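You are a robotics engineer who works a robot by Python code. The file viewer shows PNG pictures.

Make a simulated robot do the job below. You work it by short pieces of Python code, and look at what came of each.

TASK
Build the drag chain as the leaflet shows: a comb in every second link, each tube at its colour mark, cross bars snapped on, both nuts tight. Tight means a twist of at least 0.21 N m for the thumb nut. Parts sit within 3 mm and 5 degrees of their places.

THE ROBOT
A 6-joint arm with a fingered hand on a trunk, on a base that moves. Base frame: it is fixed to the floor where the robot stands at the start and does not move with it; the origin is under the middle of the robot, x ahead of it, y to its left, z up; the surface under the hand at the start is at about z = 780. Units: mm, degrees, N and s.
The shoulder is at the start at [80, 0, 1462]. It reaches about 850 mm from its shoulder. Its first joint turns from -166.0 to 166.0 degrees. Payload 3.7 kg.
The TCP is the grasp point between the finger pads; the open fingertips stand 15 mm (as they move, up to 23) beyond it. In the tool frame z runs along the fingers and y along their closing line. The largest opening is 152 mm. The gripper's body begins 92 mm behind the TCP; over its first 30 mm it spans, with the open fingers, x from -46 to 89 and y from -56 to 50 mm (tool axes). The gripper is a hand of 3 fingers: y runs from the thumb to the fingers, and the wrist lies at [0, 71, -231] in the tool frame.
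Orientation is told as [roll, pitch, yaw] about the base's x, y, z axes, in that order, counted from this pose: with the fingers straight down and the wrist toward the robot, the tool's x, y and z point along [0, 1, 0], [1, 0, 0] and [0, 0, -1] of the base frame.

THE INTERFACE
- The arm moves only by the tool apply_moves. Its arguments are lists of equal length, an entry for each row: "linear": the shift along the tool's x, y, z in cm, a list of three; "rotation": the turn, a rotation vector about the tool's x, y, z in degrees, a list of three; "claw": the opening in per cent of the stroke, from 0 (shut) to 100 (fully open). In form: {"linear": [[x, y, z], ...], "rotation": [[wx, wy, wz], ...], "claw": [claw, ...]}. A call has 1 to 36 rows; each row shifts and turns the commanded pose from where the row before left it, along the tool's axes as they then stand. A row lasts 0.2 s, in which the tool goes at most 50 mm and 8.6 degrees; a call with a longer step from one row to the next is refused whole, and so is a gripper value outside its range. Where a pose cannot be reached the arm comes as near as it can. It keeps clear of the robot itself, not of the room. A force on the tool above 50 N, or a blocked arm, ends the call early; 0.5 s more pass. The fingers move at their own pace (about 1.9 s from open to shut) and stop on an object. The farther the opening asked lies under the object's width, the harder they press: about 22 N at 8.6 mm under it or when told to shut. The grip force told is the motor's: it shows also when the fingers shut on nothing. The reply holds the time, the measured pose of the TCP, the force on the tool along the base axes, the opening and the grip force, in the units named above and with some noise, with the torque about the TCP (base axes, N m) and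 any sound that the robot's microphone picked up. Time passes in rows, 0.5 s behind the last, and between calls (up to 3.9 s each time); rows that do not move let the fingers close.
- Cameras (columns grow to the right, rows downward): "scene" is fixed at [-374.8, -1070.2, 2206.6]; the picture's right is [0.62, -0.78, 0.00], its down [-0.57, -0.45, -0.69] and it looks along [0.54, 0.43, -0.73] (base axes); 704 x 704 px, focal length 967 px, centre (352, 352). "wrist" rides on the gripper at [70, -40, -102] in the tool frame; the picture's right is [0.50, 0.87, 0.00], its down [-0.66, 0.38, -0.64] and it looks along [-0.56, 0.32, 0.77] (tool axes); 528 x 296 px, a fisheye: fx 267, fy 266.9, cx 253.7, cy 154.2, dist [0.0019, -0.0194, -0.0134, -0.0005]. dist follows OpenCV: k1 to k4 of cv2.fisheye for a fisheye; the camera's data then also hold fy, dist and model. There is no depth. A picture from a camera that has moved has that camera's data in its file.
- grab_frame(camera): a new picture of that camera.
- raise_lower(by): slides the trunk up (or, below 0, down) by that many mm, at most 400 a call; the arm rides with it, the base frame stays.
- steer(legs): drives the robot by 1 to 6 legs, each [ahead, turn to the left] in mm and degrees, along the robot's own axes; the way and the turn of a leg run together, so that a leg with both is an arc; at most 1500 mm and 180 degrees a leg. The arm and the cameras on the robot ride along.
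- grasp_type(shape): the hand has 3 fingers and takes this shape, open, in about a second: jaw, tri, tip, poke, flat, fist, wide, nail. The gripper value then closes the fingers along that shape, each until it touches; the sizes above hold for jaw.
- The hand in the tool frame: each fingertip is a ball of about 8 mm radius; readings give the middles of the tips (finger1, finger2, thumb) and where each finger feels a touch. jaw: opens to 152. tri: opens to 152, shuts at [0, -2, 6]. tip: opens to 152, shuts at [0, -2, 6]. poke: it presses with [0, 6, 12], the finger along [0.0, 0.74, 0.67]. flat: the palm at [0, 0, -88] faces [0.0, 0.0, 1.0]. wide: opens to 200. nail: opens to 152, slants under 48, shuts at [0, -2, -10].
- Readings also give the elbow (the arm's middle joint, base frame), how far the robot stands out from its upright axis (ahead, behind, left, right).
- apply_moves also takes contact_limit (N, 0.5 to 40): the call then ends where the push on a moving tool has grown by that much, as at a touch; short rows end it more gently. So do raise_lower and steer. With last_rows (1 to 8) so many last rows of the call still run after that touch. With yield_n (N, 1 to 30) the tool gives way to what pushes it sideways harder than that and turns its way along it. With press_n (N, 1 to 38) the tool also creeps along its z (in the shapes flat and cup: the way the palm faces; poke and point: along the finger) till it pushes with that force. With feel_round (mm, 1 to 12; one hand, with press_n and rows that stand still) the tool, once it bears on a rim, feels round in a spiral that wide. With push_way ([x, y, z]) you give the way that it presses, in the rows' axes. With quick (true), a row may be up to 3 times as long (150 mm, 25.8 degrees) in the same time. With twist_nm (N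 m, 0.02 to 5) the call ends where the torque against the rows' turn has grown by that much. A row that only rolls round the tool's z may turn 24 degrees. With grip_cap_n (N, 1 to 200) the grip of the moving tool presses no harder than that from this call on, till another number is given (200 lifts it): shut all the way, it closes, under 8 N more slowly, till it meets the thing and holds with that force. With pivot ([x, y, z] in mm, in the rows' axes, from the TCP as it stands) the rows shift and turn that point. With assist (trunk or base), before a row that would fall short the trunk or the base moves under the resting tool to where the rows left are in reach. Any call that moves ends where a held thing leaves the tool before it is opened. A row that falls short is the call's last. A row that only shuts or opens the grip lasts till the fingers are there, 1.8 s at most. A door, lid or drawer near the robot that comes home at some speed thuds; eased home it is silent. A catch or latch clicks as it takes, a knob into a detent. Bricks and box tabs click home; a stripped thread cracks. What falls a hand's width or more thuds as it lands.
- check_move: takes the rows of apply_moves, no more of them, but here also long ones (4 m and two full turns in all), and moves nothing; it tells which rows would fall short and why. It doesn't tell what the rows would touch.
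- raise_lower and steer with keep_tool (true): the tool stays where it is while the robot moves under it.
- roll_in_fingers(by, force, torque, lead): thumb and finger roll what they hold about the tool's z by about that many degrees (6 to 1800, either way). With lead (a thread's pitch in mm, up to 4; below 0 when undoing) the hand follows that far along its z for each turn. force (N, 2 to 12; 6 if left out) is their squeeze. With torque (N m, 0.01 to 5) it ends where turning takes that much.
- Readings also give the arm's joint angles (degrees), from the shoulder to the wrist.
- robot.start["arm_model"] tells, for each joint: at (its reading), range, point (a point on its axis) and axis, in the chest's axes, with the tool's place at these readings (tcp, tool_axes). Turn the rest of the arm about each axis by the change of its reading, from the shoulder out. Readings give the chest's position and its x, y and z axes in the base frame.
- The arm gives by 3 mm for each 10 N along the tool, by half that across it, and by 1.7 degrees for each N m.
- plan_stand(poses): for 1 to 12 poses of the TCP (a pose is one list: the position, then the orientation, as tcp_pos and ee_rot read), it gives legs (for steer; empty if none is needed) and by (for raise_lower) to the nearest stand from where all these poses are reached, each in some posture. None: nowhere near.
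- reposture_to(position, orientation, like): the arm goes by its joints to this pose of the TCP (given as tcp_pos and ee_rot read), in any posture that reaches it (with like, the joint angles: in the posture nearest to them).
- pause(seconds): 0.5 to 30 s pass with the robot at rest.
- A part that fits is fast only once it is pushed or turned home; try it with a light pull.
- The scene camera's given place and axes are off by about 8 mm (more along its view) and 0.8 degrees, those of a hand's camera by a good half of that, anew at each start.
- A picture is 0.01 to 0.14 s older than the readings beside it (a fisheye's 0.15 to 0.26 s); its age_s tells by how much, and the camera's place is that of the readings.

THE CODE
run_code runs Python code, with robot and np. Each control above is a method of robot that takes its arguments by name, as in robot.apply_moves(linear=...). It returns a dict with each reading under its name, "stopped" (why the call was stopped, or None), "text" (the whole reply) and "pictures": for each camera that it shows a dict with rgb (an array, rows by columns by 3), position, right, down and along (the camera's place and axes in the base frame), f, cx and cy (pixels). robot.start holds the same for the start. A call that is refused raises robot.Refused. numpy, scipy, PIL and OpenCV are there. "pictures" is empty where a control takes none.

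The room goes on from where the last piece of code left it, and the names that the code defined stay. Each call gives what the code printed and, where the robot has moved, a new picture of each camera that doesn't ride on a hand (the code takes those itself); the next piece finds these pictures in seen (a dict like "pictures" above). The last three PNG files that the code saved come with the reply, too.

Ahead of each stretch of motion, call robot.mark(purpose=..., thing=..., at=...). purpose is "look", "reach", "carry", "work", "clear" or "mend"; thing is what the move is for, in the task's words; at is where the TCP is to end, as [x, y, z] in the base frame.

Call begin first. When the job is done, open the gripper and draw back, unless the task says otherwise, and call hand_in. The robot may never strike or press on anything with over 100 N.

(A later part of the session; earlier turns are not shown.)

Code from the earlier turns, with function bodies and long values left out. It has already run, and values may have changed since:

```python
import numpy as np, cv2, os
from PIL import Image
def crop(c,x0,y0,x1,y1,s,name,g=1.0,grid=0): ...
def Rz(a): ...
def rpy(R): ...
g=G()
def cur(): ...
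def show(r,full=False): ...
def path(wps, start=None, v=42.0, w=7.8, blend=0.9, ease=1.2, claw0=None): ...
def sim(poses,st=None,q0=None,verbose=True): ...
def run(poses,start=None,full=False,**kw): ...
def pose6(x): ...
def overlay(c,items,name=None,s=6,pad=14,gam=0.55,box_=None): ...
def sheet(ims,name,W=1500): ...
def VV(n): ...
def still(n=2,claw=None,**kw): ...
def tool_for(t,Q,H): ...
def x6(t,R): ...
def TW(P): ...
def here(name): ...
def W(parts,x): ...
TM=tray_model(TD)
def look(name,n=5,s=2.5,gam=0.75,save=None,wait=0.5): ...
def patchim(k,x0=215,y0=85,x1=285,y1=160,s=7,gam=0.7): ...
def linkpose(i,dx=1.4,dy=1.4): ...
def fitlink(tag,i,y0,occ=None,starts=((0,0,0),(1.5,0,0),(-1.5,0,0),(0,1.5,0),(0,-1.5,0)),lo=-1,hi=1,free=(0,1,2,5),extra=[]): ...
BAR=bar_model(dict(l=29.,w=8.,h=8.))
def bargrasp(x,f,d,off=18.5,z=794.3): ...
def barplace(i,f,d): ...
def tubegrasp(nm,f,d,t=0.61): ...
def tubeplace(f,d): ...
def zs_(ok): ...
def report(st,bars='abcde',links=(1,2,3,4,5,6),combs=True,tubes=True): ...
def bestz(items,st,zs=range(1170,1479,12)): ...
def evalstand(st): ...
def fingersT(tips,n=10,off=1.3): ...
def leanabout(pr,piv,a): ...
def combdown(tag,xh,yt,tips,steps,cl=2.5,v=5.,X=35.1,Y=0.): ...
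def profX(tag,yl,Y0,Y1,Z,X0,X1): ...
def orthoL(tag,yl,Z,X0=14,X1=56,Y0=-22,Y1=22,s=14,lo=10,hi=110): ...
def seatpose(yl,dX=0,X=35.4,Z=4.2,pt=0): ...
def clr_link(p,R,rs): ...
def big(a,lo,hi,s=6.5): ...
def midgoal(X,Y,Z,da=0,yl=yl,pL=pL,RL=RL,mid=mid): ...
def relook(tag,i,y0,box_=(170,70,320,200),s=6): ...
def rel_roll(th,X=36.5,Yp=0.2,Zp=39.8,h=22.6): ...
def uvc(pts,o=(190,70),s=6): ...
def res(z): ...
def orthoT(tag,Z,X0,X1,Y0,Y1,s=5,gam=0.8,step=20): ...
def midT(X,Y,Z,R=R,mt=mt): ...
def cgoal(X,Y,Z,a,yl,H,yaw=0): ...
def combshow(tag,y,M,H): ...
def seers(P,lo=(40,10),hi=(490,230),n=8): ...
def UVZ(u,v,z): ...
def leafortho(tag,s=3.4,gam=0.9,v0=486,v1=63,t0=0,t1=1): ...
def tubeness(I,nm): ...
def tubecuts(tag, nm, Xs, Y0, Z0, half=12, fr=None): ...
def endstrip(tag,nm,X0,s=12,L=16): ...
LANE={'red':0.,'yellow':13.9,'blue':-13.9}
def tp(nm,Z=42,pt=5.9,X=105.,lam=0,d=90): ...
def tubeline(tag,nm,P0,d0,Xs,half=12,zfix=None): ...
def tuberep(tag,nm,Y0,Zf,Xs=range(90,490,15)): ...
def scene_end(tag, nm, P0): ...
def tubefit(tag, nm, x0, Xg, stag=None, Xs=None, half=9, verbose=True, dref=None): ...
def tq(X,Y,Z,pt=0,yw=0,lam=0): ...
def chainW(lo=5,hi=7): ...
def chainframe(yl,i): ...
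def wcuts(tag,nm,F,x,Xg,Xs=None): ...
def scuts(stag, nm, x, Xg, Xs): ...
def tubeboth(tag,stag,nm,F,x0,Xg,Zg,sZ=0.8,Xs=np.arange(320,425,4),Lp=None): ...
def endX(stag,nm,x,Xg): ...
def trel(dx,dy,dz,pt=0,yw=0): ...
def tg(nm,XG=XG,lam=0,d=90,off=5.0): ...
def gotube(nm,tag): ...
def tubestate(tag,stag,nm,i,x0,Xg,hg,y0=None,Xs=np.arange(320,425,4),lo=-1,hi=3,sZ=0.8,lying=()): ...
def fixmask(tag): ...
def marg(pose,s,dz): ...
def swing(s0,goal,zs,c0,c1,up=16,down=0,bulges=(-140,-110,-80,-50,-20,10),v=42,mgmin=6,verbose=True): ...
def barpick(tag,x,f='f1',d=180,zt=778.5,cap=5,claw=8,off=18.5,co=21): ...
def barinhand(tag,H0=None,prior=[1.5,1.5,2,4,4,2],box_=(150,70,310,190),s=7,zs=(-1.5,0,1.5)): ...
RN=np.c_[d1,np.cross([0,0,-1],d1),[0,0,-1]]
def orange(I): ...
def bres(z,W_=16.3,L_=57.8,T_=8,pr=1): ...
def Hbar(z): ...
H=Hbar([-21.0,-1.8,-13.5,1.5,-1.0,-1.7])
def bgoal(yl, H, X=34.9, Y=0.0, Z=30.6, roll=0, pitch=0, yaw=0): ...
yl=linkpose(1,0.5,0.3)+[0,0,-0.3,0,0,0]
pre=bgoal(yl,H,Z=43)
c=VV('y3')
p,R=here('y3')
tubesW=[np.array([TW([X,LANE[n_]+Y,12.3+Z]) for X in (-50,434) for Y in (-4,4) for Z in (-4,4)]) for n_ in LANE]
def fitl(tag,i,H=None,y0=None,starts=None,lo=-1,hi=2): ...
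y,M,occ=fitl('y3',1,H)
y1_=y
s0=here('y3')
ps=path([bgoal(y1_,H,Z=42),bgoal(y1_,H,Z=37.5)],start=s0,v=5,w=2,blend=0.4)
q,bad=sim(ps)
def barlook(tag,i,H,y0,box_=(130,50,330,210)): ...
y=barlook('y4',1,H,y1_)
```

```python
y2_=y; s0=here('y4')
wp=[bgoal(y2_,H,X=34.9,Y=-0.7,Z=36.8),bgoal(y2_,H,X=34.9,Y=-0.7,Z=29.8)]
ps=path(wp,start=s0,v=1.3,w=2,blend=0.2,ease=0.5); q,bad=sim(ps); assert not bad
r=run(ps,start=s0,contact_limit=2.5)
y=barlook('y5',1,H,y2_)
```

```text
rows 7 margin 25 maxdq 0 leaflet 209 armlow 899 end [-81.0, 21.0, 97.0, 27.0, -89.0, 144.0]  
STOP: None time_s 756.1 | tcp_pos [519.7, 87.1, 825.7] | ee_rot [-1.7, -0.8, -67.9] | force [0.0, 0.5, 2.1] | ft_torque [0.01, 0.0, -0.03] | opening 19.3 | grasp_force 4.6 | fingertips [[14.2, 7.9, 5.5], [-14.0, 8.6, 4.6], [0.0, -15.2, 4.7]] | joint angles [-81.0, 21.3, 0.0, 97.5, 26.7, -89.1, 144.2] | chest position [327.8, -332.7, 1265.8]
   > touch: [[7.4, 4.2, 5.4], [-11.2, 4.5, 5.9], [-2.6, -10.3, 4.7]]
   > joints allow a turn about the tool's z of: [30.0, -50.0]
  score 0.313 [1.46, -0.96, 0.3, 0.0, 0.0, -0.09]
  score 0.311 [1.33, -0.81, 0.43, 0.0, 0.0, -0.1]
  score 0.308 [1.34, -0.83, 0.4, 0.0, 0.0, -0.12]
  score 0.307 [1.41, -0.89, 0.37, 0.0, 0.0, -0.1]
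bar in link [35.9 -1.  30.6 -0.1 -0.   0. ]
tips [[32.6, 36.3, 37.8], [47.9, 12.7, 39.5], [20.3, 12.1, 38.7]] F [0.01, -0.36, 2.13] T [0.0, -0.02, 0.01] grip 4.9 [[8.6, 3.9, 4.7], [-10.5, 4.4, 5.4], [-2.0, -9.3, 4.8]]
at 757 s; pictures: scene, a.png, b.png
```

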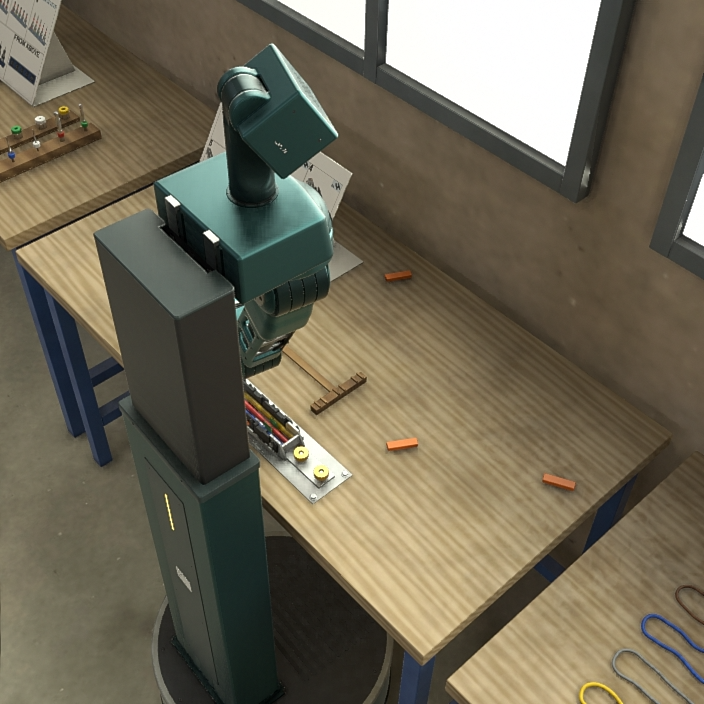

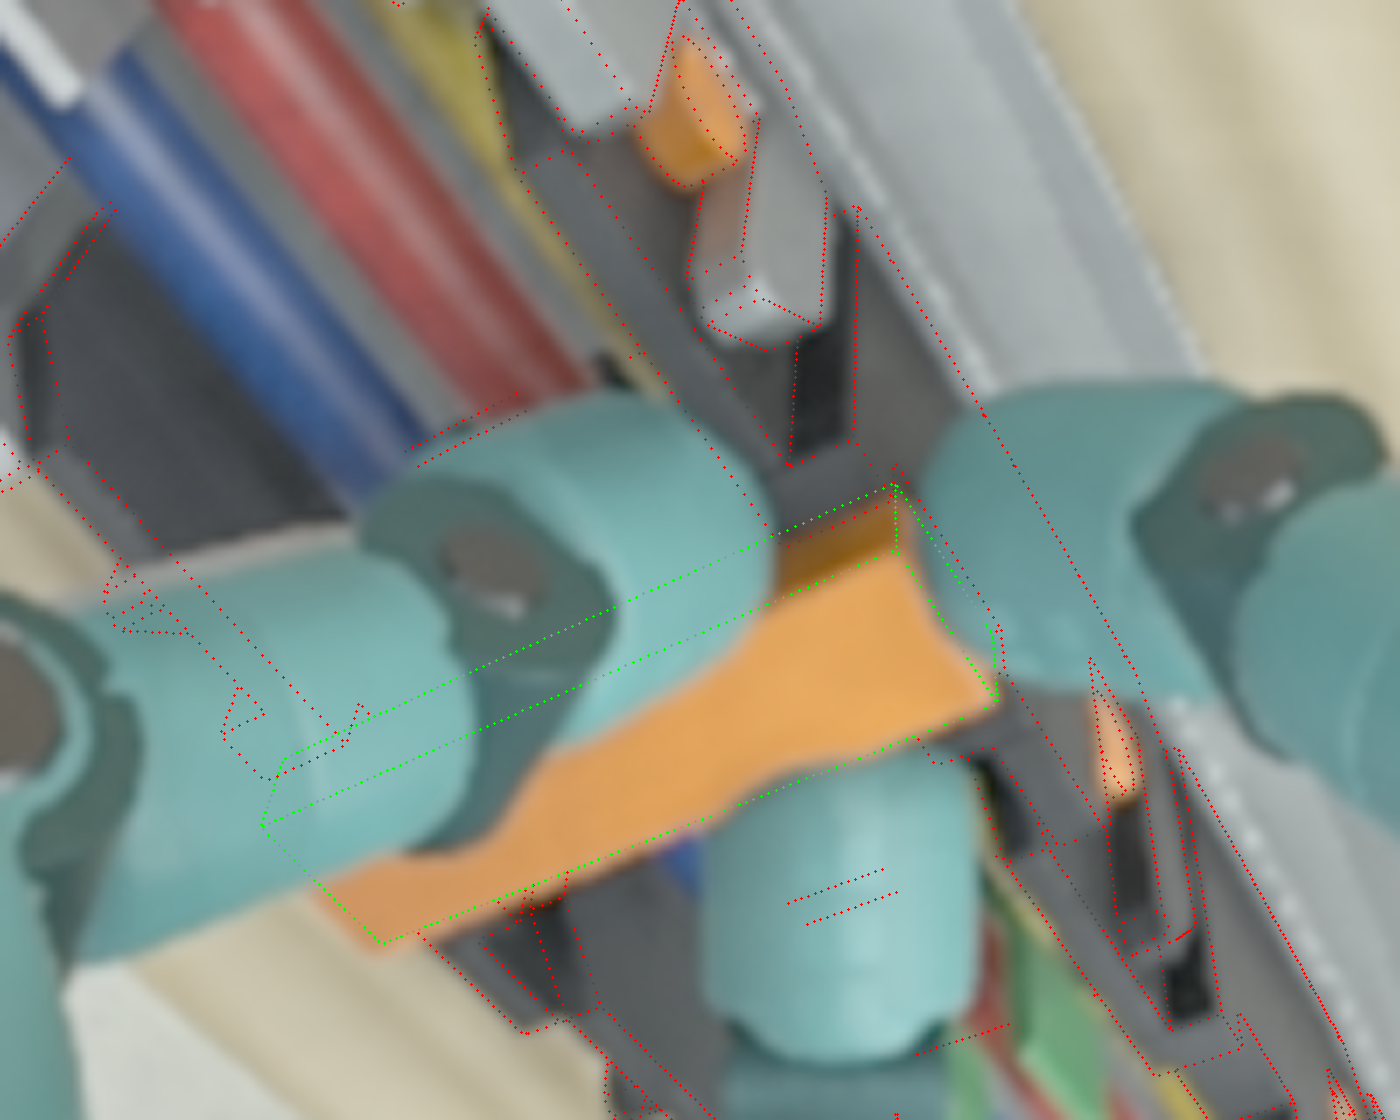

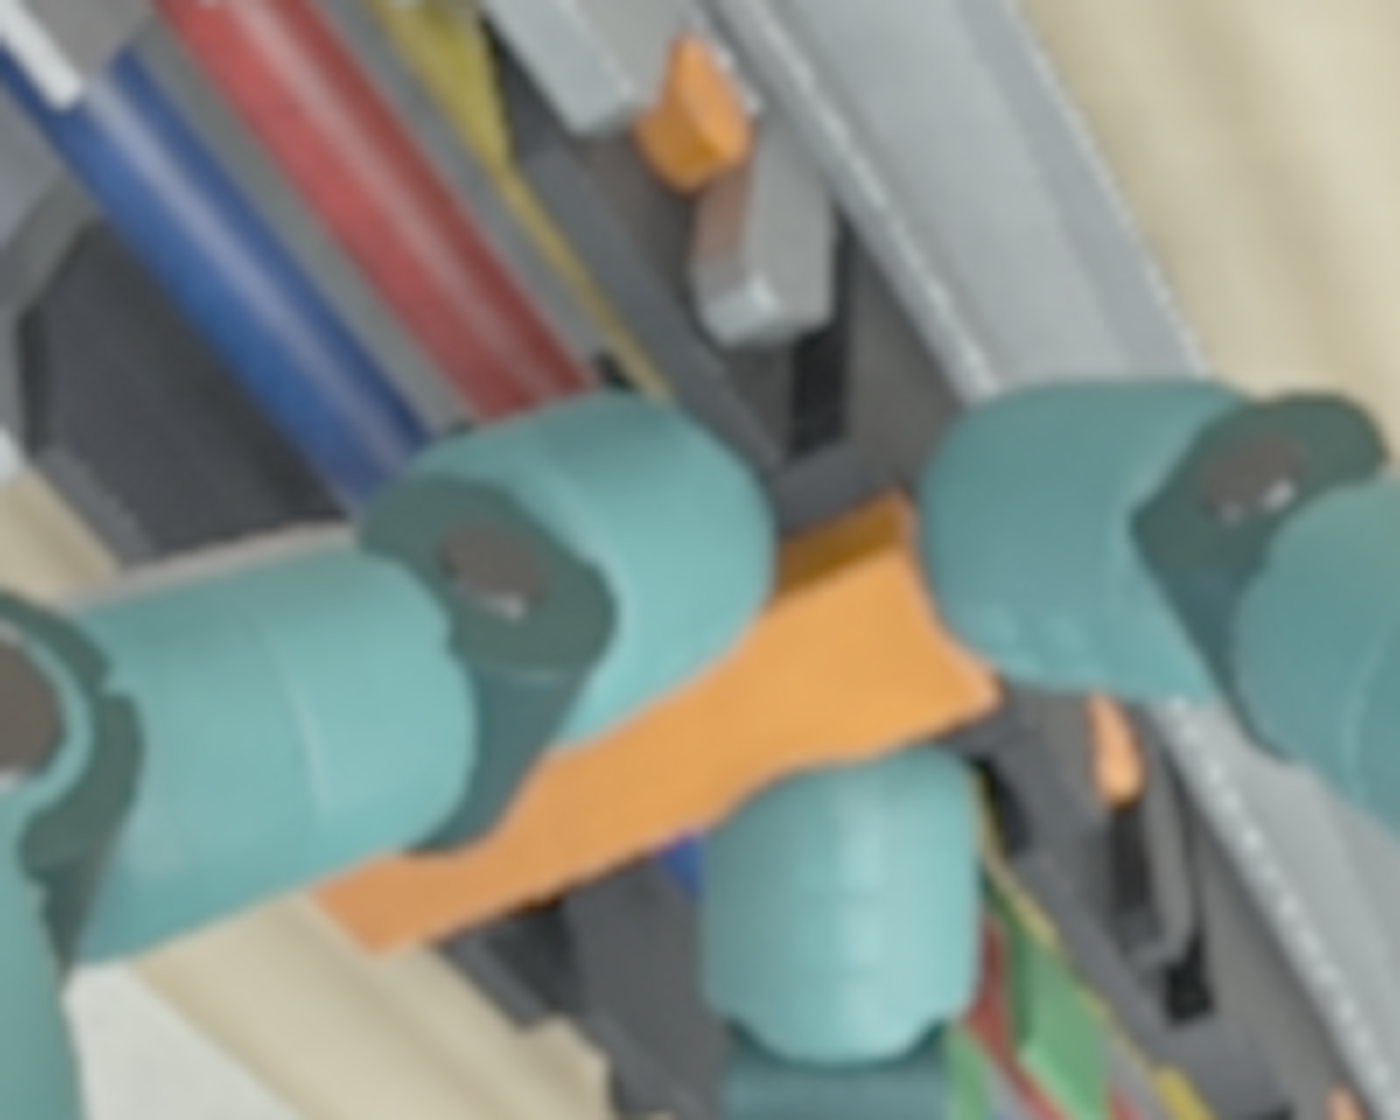

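```python
y3_=y
robot.mark(purpose='work',thing='cross bar',at=(cur()[0]-[0,0,2]).round(1).tolist())
r=show(still(6,press_n=11,grip_cap_n=8))
y=barlook('y6',1,H,y3_)
```

```text
STOP: None time_s 758.3 | tcp_pos [519.1, 86.5, 823.1] | ee_rot [-1.4, -0.5, -67.8] | force [0.1, -0.8, 10.4] | ft_torque [0.03, 0.03, -0.02] | opening 19.3 | grasp_force 7.5 | fingertips [[13.4, 7.1, 4.4], [-13.9, 8.3, 3.9], [-0.2, -13.5, 5.1]] | joint angles [-80.9, 21.2, 0.0, 97.1, 26.8, -88.5, 143.8] | chest position [327.9, -334.3, 1266.6]
   > mean force: [0.19, -0.97, 8.79]
   > touch: [[7.9, 4.6, 5.3], [-10.9, 4.4, 4.0], [-0.9, -9.6, 5.7]]
   > joints allow a turn about the tool's z of: [30.0, -50.0]
   > heard: snap
  score 0.312 [-0.04, -0.54, -1.99, 0.0, 0.0, 0.24]
  score 0.310 [-0.15, -0.48, -1.74, 0.0, 0.0, 0.21]
  score 0.307 [-0.1, -0.38, -1.81, 0.0, 0.0, 0.19]
  score 0.306 [-0.12, -0.48, -1.74, 0.0, 0.0, 0.21]
bar in link [34.   0.1 29.8 -0.1  0.3 -0.2]
tips [[30.5, 36.3, 38.2], [45.8, 13.7, 39.4], [20.1, 13.9, 37.7]] F [-0.36, -1.18, 10.17] T [0.01, -0.01, 0.0] grip 7.7 [[7.7, 3.8, 4.9], [-11.3, 4.7, 4.1], [-1.4, -9.7, 5.4]]
at 759 s; pictures: scene, a.png, b.png
```

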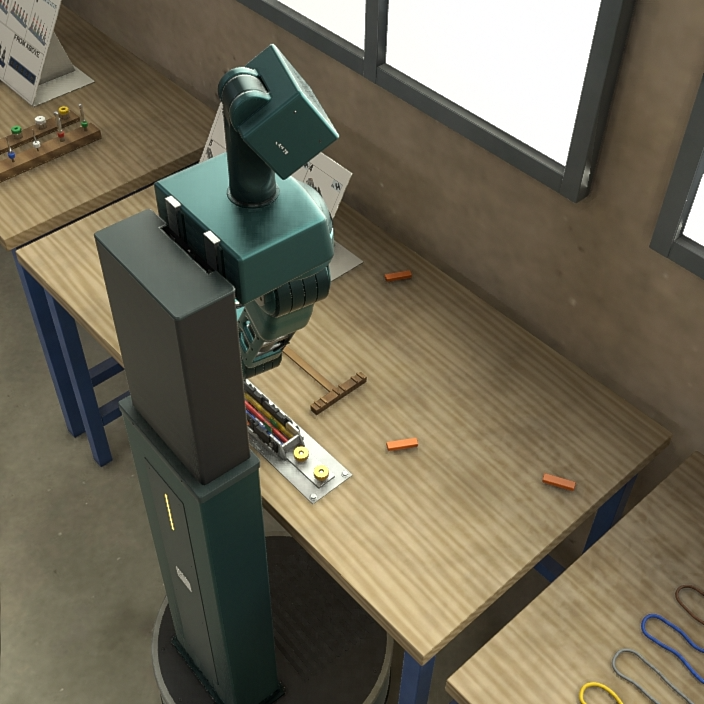

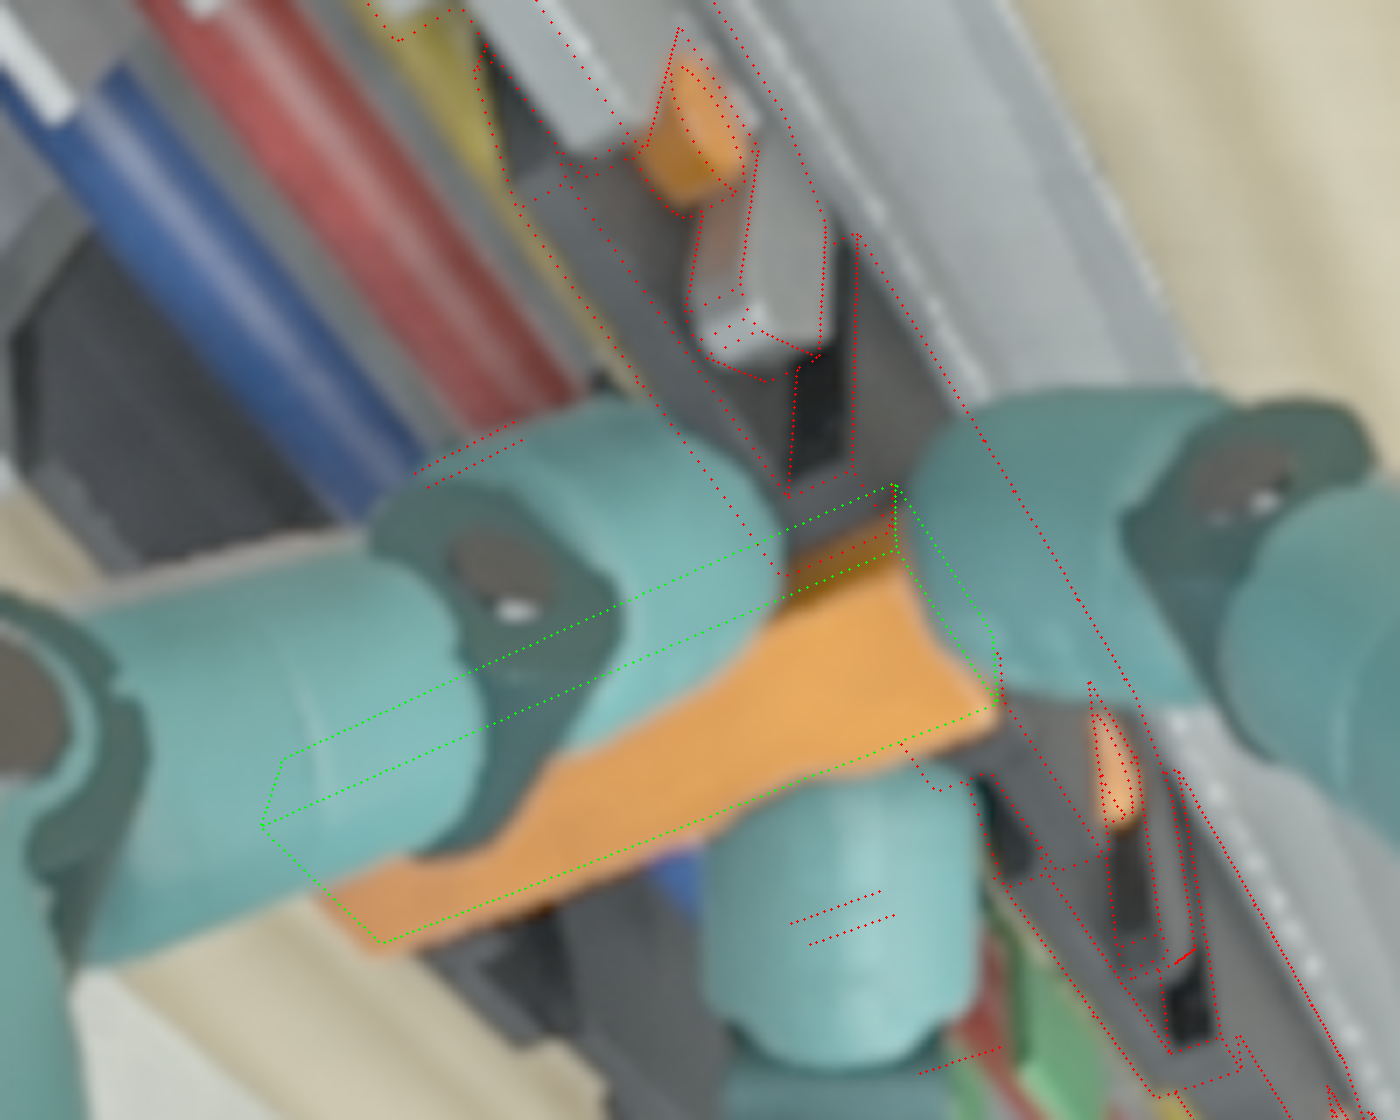

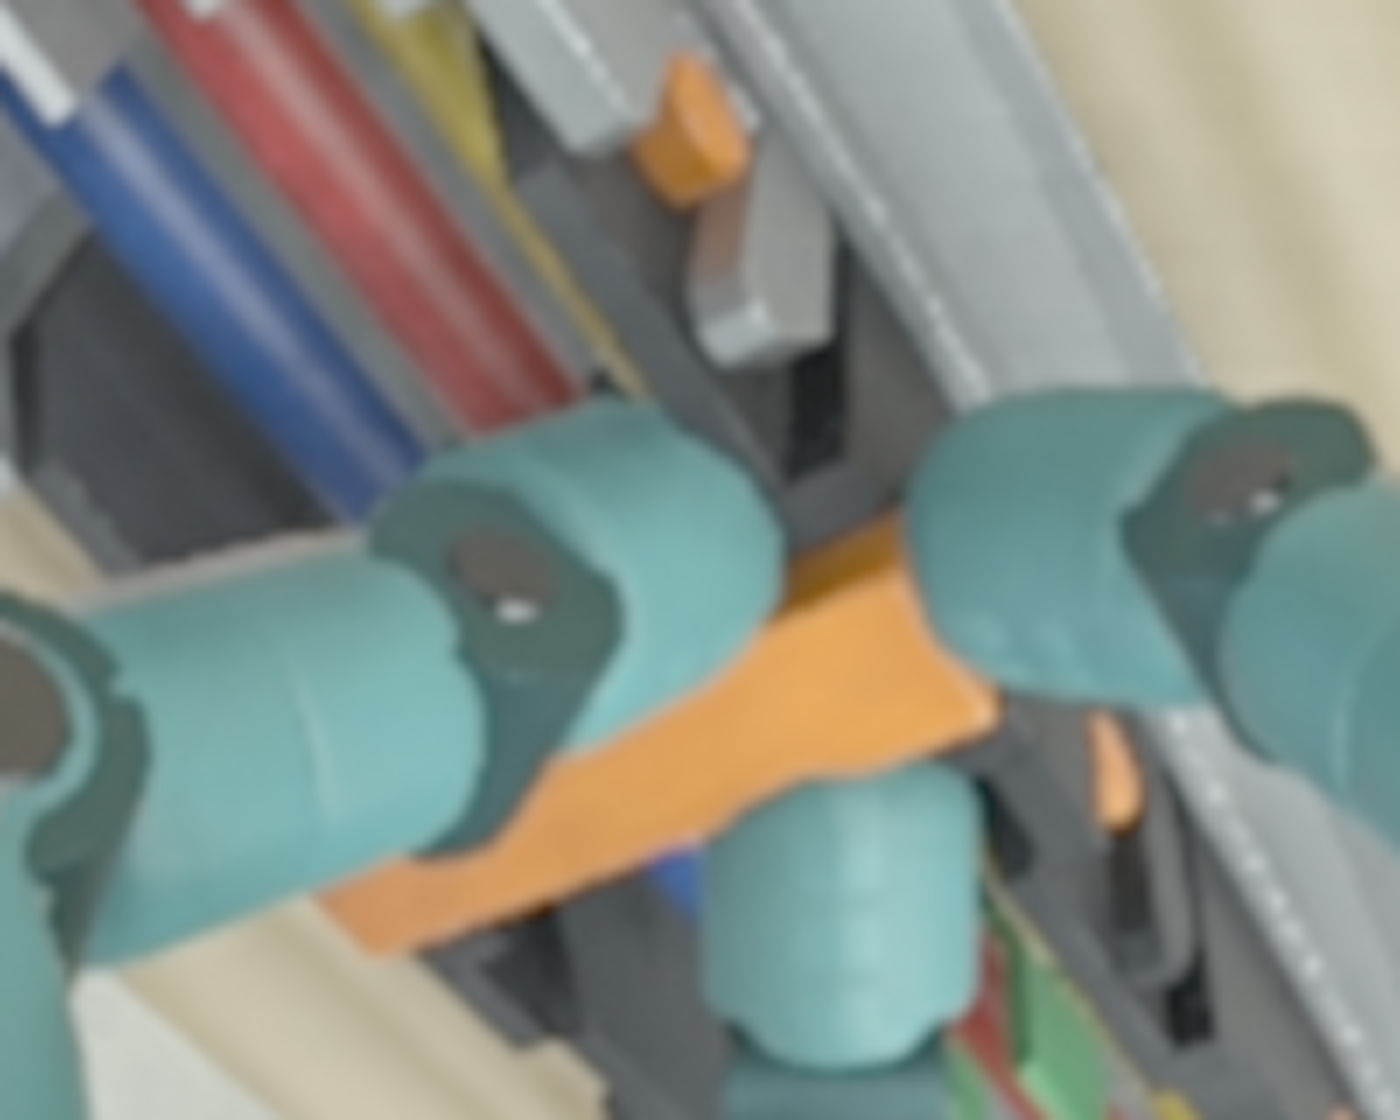

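```python
p,R=cur(); print(p, g.last['force'], g.claw)
robot.mark(purpose='work',thing='cross bar',at=(p+[0,0,1]).round(1).tolist())
v=(R.T@np.array([0,0,1.0])/10)
lin=[(v*1.4).tolist(),(v*1.4).tolist(),(v*1.0).tolist(),(v*0.6).tolist(),[0,0,0],[0,0,0],[0,0,0]]
r=show(robot.apply_moves(linear=lin,rotation=[[0,0,0]]*7,claw=[8]*7))
print(r.get('mean force'), r.get('touch'))
y=barlook('bc_pull',1,None,linkpose(1,0.5,0.3)+[0,0,-0.3,0,0,0])
```

```text
[519.1  86.5 823.2] [-0.1, -2.1, 10.2] 8.0
STOP: None time_s 760.8 | tcp_pos [519.7, 85.7, 824.7] | ee_rot [-1.4, -0.4, -67.8] | force [-1.6, -0.9, 3.3] | ft_torque [0.01, 0.0, -0.03] | opening 19.2 | grasp_force 7.5 | fingertips [[13.5, 8.4, 5.2], [-13.5, 8.2, 5.2], [-0.2, -13.5, 5.1]] | joint angles [-80.9, 21.1, 0.0, 97.6, 26.9, -88.7, 143.9] | chest position [328.9, -332.4, 1266.5]
   > mean force: [-0.25, 0.09, 3.97]
   > touch: [[8.1, 4.0, 4.6], [-9.8, 4.7, 5.1], [-1.9, -10.0, 4.9]]
   > joints allow a turn about the tool's z of: [30.0, -50.0]
[-0.25, 0.09, 3.97] [[8.1, 4.0, 4.6], [-9.8, 4.7, 5.1], [-1.9, -10.0, 4.9]]
  score 0.297 [-0.2, -1.16, 0.86, 0.0, 0.0, -0.26]
  score 0.295 [-0.19, -1.16, 0.84, 0.0, 0.0, -0.25]
  score 0.294 [-0.22, -1.15, 0.86, 0.0, 0.0, -0.25]
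  score 0.291 [-0.19, -1.15, 0.88, 0.0, 0.0, -0.26]
tips [[33.3, 36.2, 36.8], [47.4, 13.1, 37.5], [21.9, 13.0, 37.0]] F [-0.6, -0.03, 3.43] T [-0.01, 0.03, 0.02] grip 8.2 [[8.1, 4.2, 4.9], [-9.8, 5.3, 5.0], [-0.9, -10.7, 5.4]]
at 761 s; pictures: scene, a.png, b.png
```

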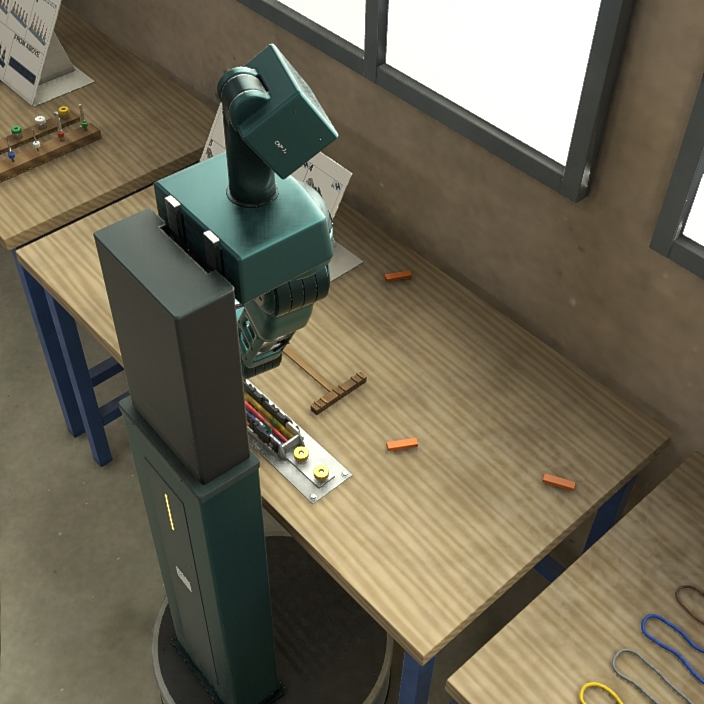

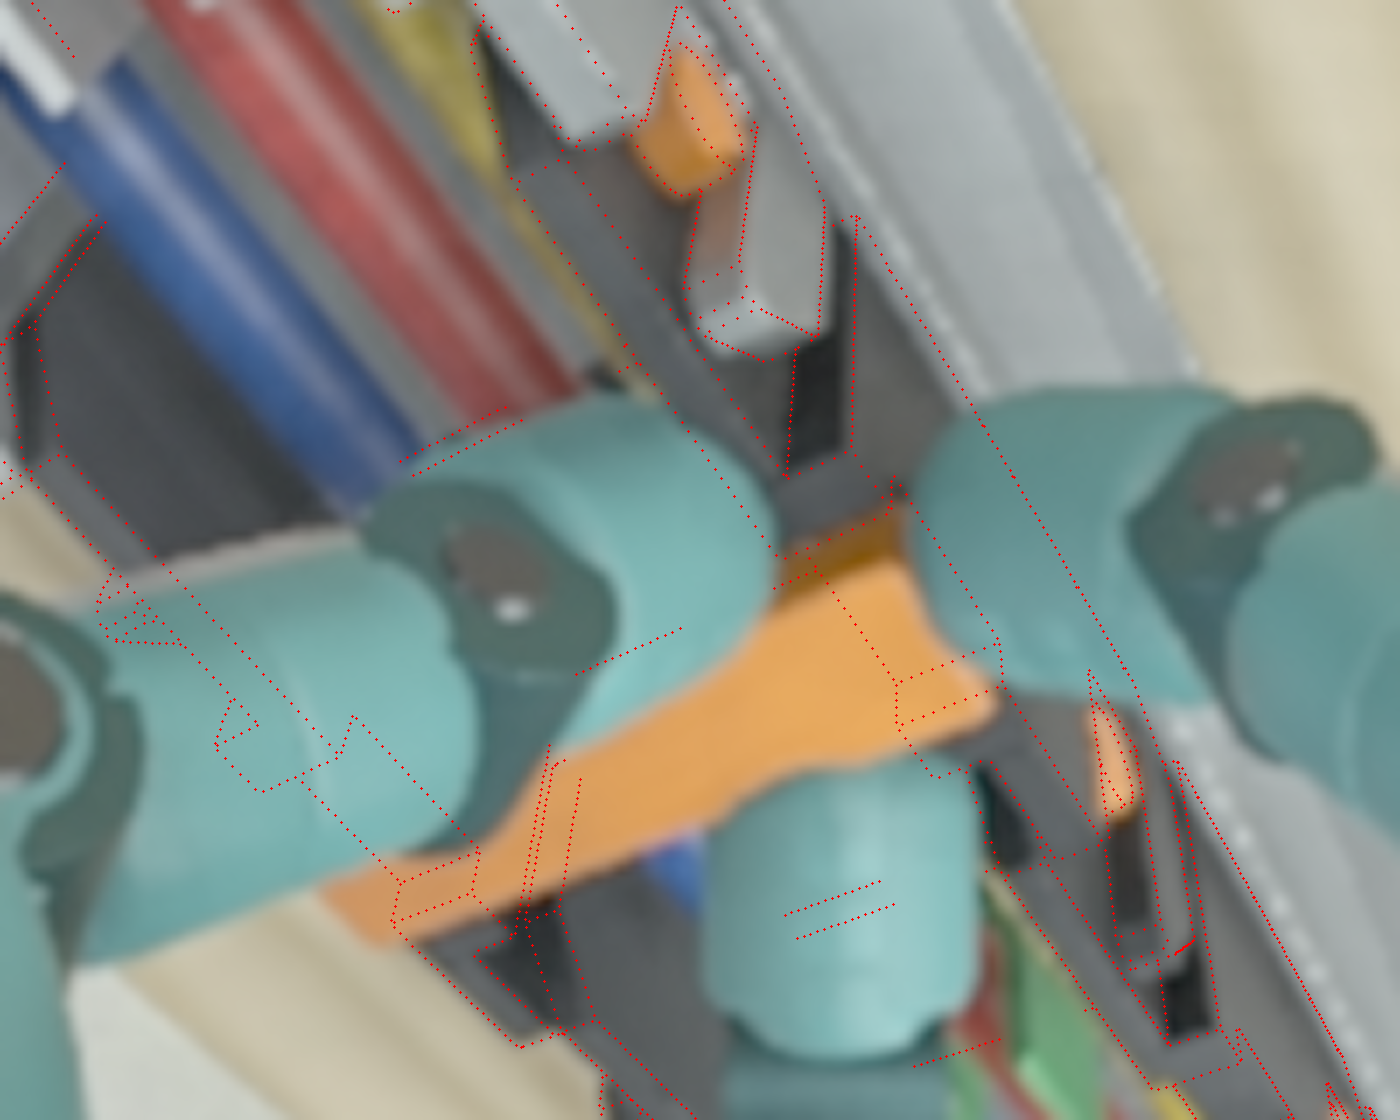

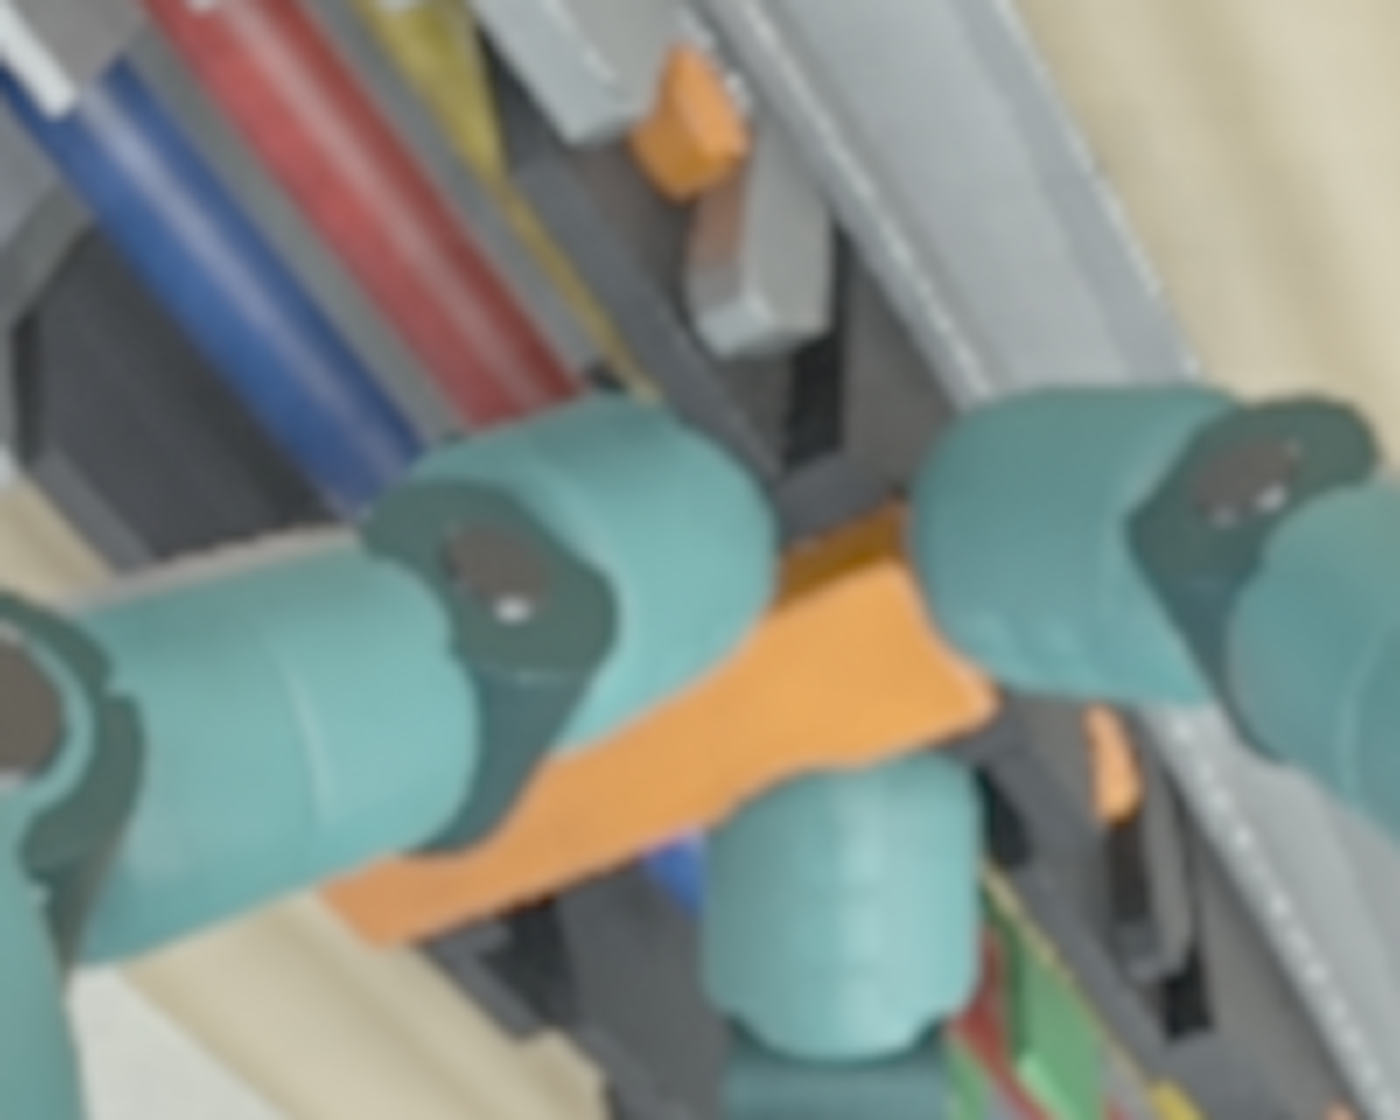

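```python
p,R=cur()
v=(R.T@np.array([0,0,1.0])/10)
lin=[(v*1.3).tolist(),(v*1.3).tolist(),(v*0.9).tolist(),[0,0,0],[0,0,0],[0,0,0]]
r=show(robot.apply_moves(linear=lin,rotation=[[0,0,0]]*6,claw=[8]*6))
y=barlook('bc_pull2',1,None,linkpose(1,0.5,0.3)+[0,0,-0.3,0,0,0])
```

```text
STOP: None time_s 763.1 | tcp_pos [519.5, 86.7, 826.1] | ee_rot [-1.4, -0.5, -67.8] | force [-0.1, 0.0, -0.8] | ft_torque [0.03, 0.05, 0.02] | opening 18.9 | grasp_force 7.8 | fingertips [[13.5, 8.4, 5.2], [-13.5, 8.2, 5.2], [0.2, -14.3, 3.7]] | joint angles [-80.9, 21.2, 0.0, 98.0, 26.8, -89.1, 144.1] | chest position [329.3, -331.9, 1266.5]
   > mean force: [-0.27, -0.08, -1.23]
   > touch: [[7.5, 4.5, 4.4], [-11.3, 3.6, 5.8], [-1.9, -9.9, 4.9]]
   > joints allow a turn about the tool's z of: [30.0, -50.0]
  score 0.297 [0.76, -1.85, -2.22, 0.0, 0.0, -0.01]
  score 0.294 [1.25, -2.06, -2.51, 0.0, 0.0, 0.05]
  score 0.294 [0.47, -1.47, -1.81, 0.0, 0.0, -0.12]
  score 0.291 [0.42, -1.41, -1.75, 0.0, 0.0, -0.13]
tips [[32.7, 36.8, 39.3], [46.7, 13.7, 39.9], [20.3, 13.6, 40.9]] F [0.08, 0.08, -1.12] T [0.02, -0.01, -0.01] grip 8.0 [[8.3, 4.1, 5.5], [-11.3, 4.5, 5.0], [-1.5, -9.7, 4.7]]
at 764 s; pictures: scene, a.png, b.png
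```

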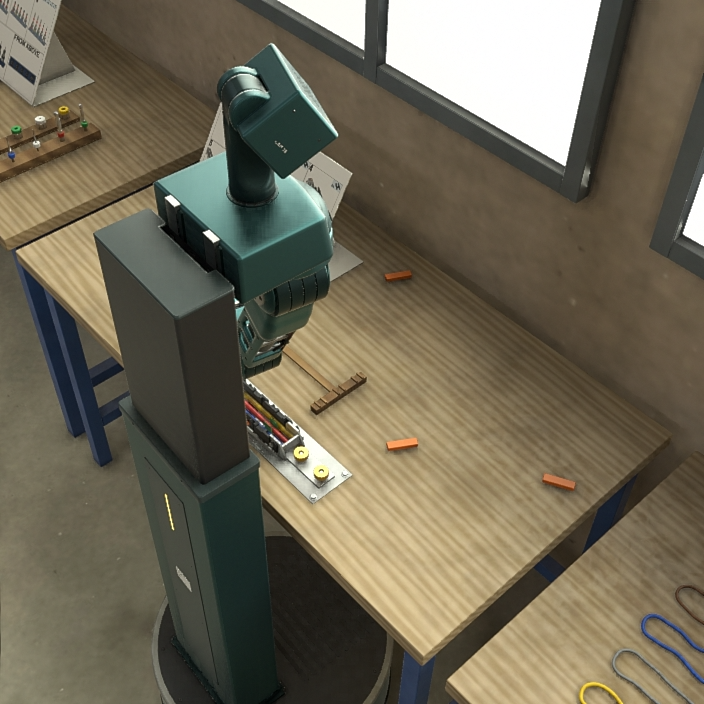

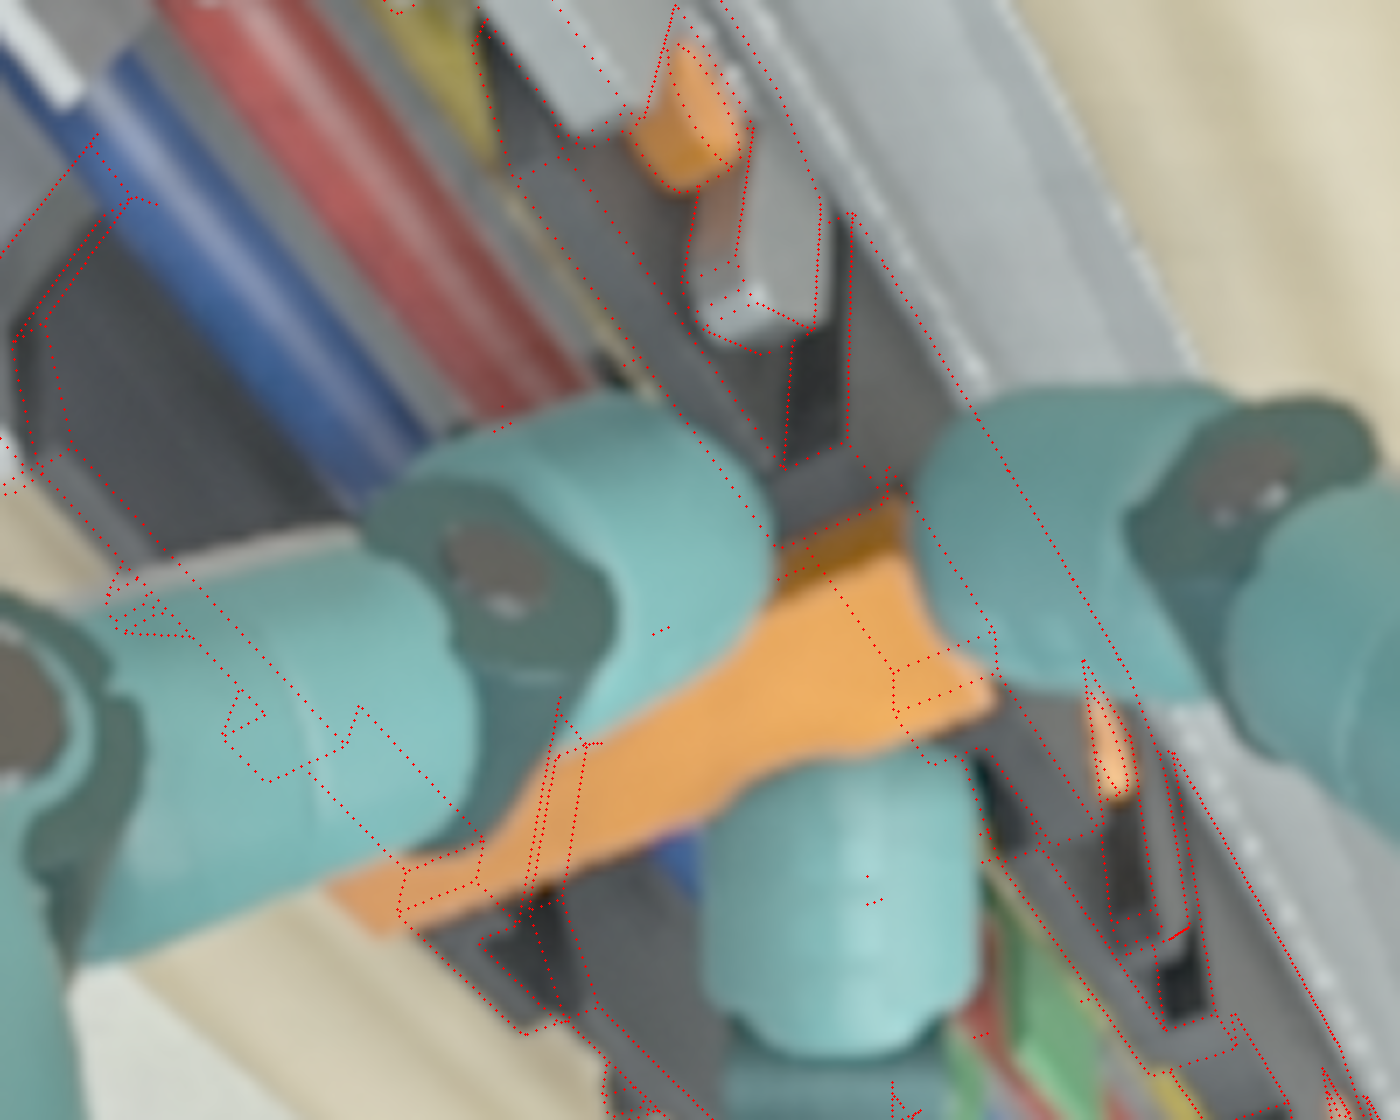

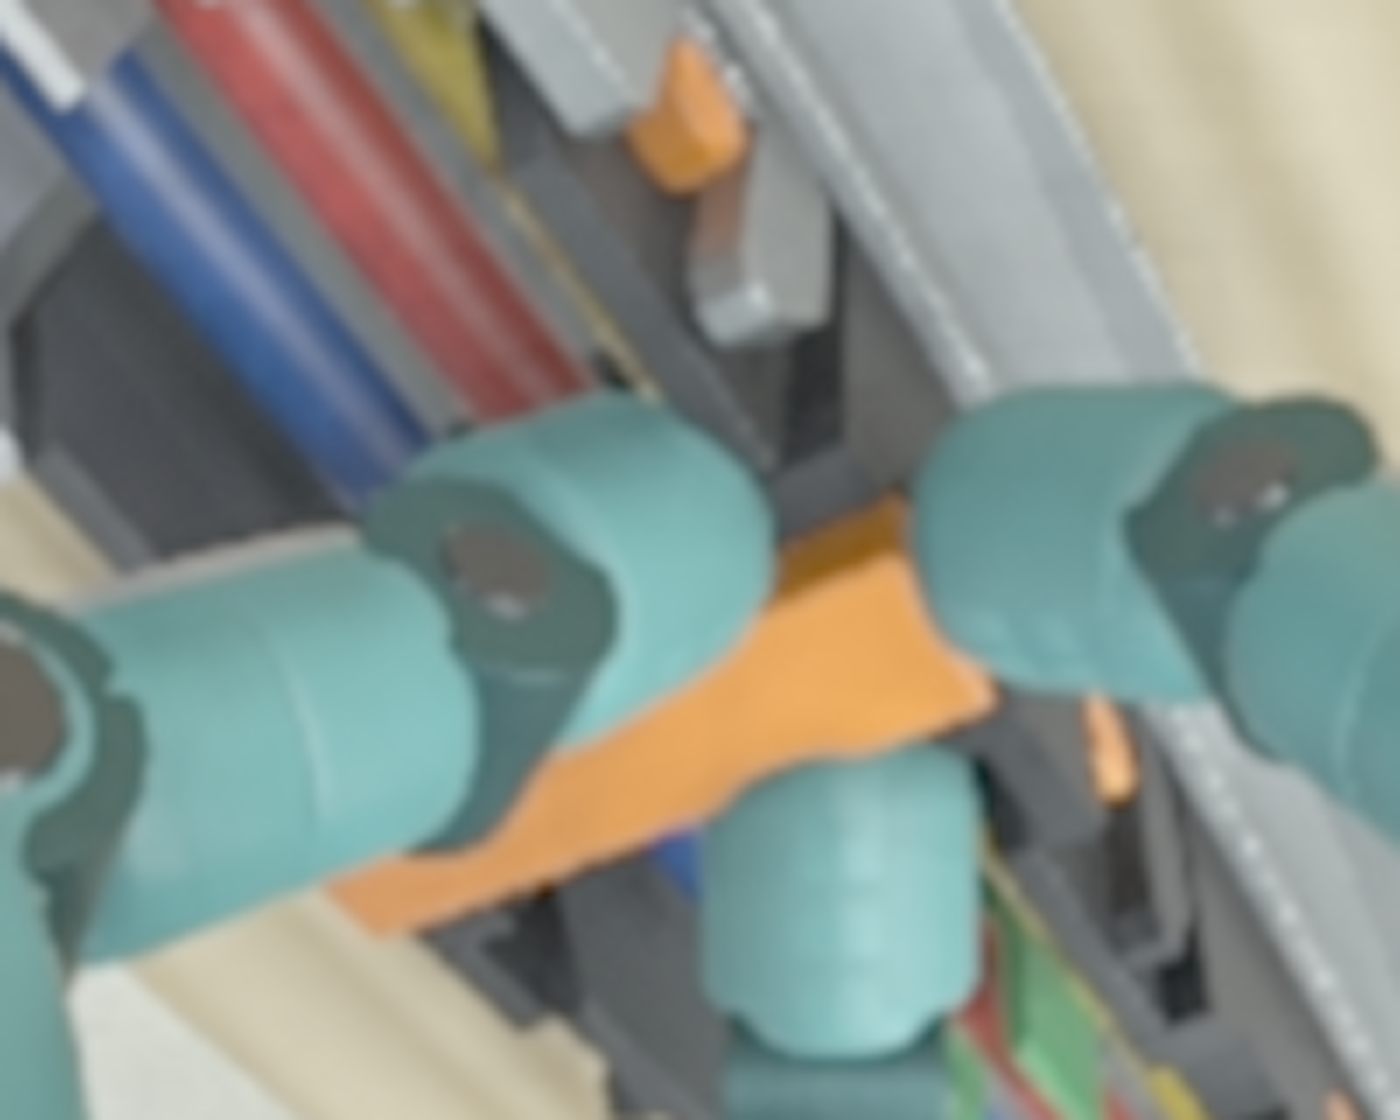

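```python
p,R=cur()
s0=(p,R)
ps=[(p+[0,0,-0.6],R,10),(p+[0,0,-1.0],R,13),(p+[0,0,-1.0],R,16.5),(p+[0,0,1.5],R,19),(p+[0,0,7],R,20.5),(p+[0,0,14],R,21),(p+[0,0,20],R,21)]
sim(ps)
robot.mark(purpose='clear',thing='cross bar',at=ps[-1][0].round(1).tolist())
r=run(ps,start=s0)
y=barlook('bc_done',1,None,linkpose(1,0.5,0.3)+[0,0,-0.3,0,0,0],box_=(110,20,330,200))
```

```text
rows 7 margin 23 maxdq 1 leaflet 206 armlow 898 end [-81.0, 22.0, 101.0, 27.0, -92.0, 146.0]  
STOP: None time_s 766.1 | tcp_pos [519.8, 84.6, 846.5] | ee_rot [-1.4, -0.5, -67.8] | force [0.4, -0.3, -0.9] | ft_torque [-0.01, 0.01, 0.0] | opening 32.9 | grasp_force 0.0 | fingertips [[19.6, 11.6, 6.1], [-21.1, 11.3, 5.7], [-0.1, -24.3, 6.7]] | joint angles [-80.8, 22.5, 0.0, 100.4, 26.9, -92.5, 145.8] | chest position [329.2, -332.0, 1266.5]
   > joints allow a turn about the tool's z of: [20.0, -50.0]
  score 0.329 [-0.68, -1.26, -0.88, 0.0, 0.0, 0.01]
  score 0.326 [-0.61, -1.28, -0.92, 0.0, 0.0, 0.02]
  score 0.325 [-0.3, -1.34, -1.0, 0.0, 0.0, 0.02]
  score 0.324 [-0.74, -1.24, -0.86, 0.0, 0.0, 0.01]
tips [[32.9, 44.2, 58.0], [53.9, 9.3, 59.5], [12.6, 8.6, 57.6]] F [-0.01, -0.05, -0.04] T [-0.02, 0.02, 0.02] grip 0.1 None
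at 767 s; pictures: scene, a.png, b.png
```

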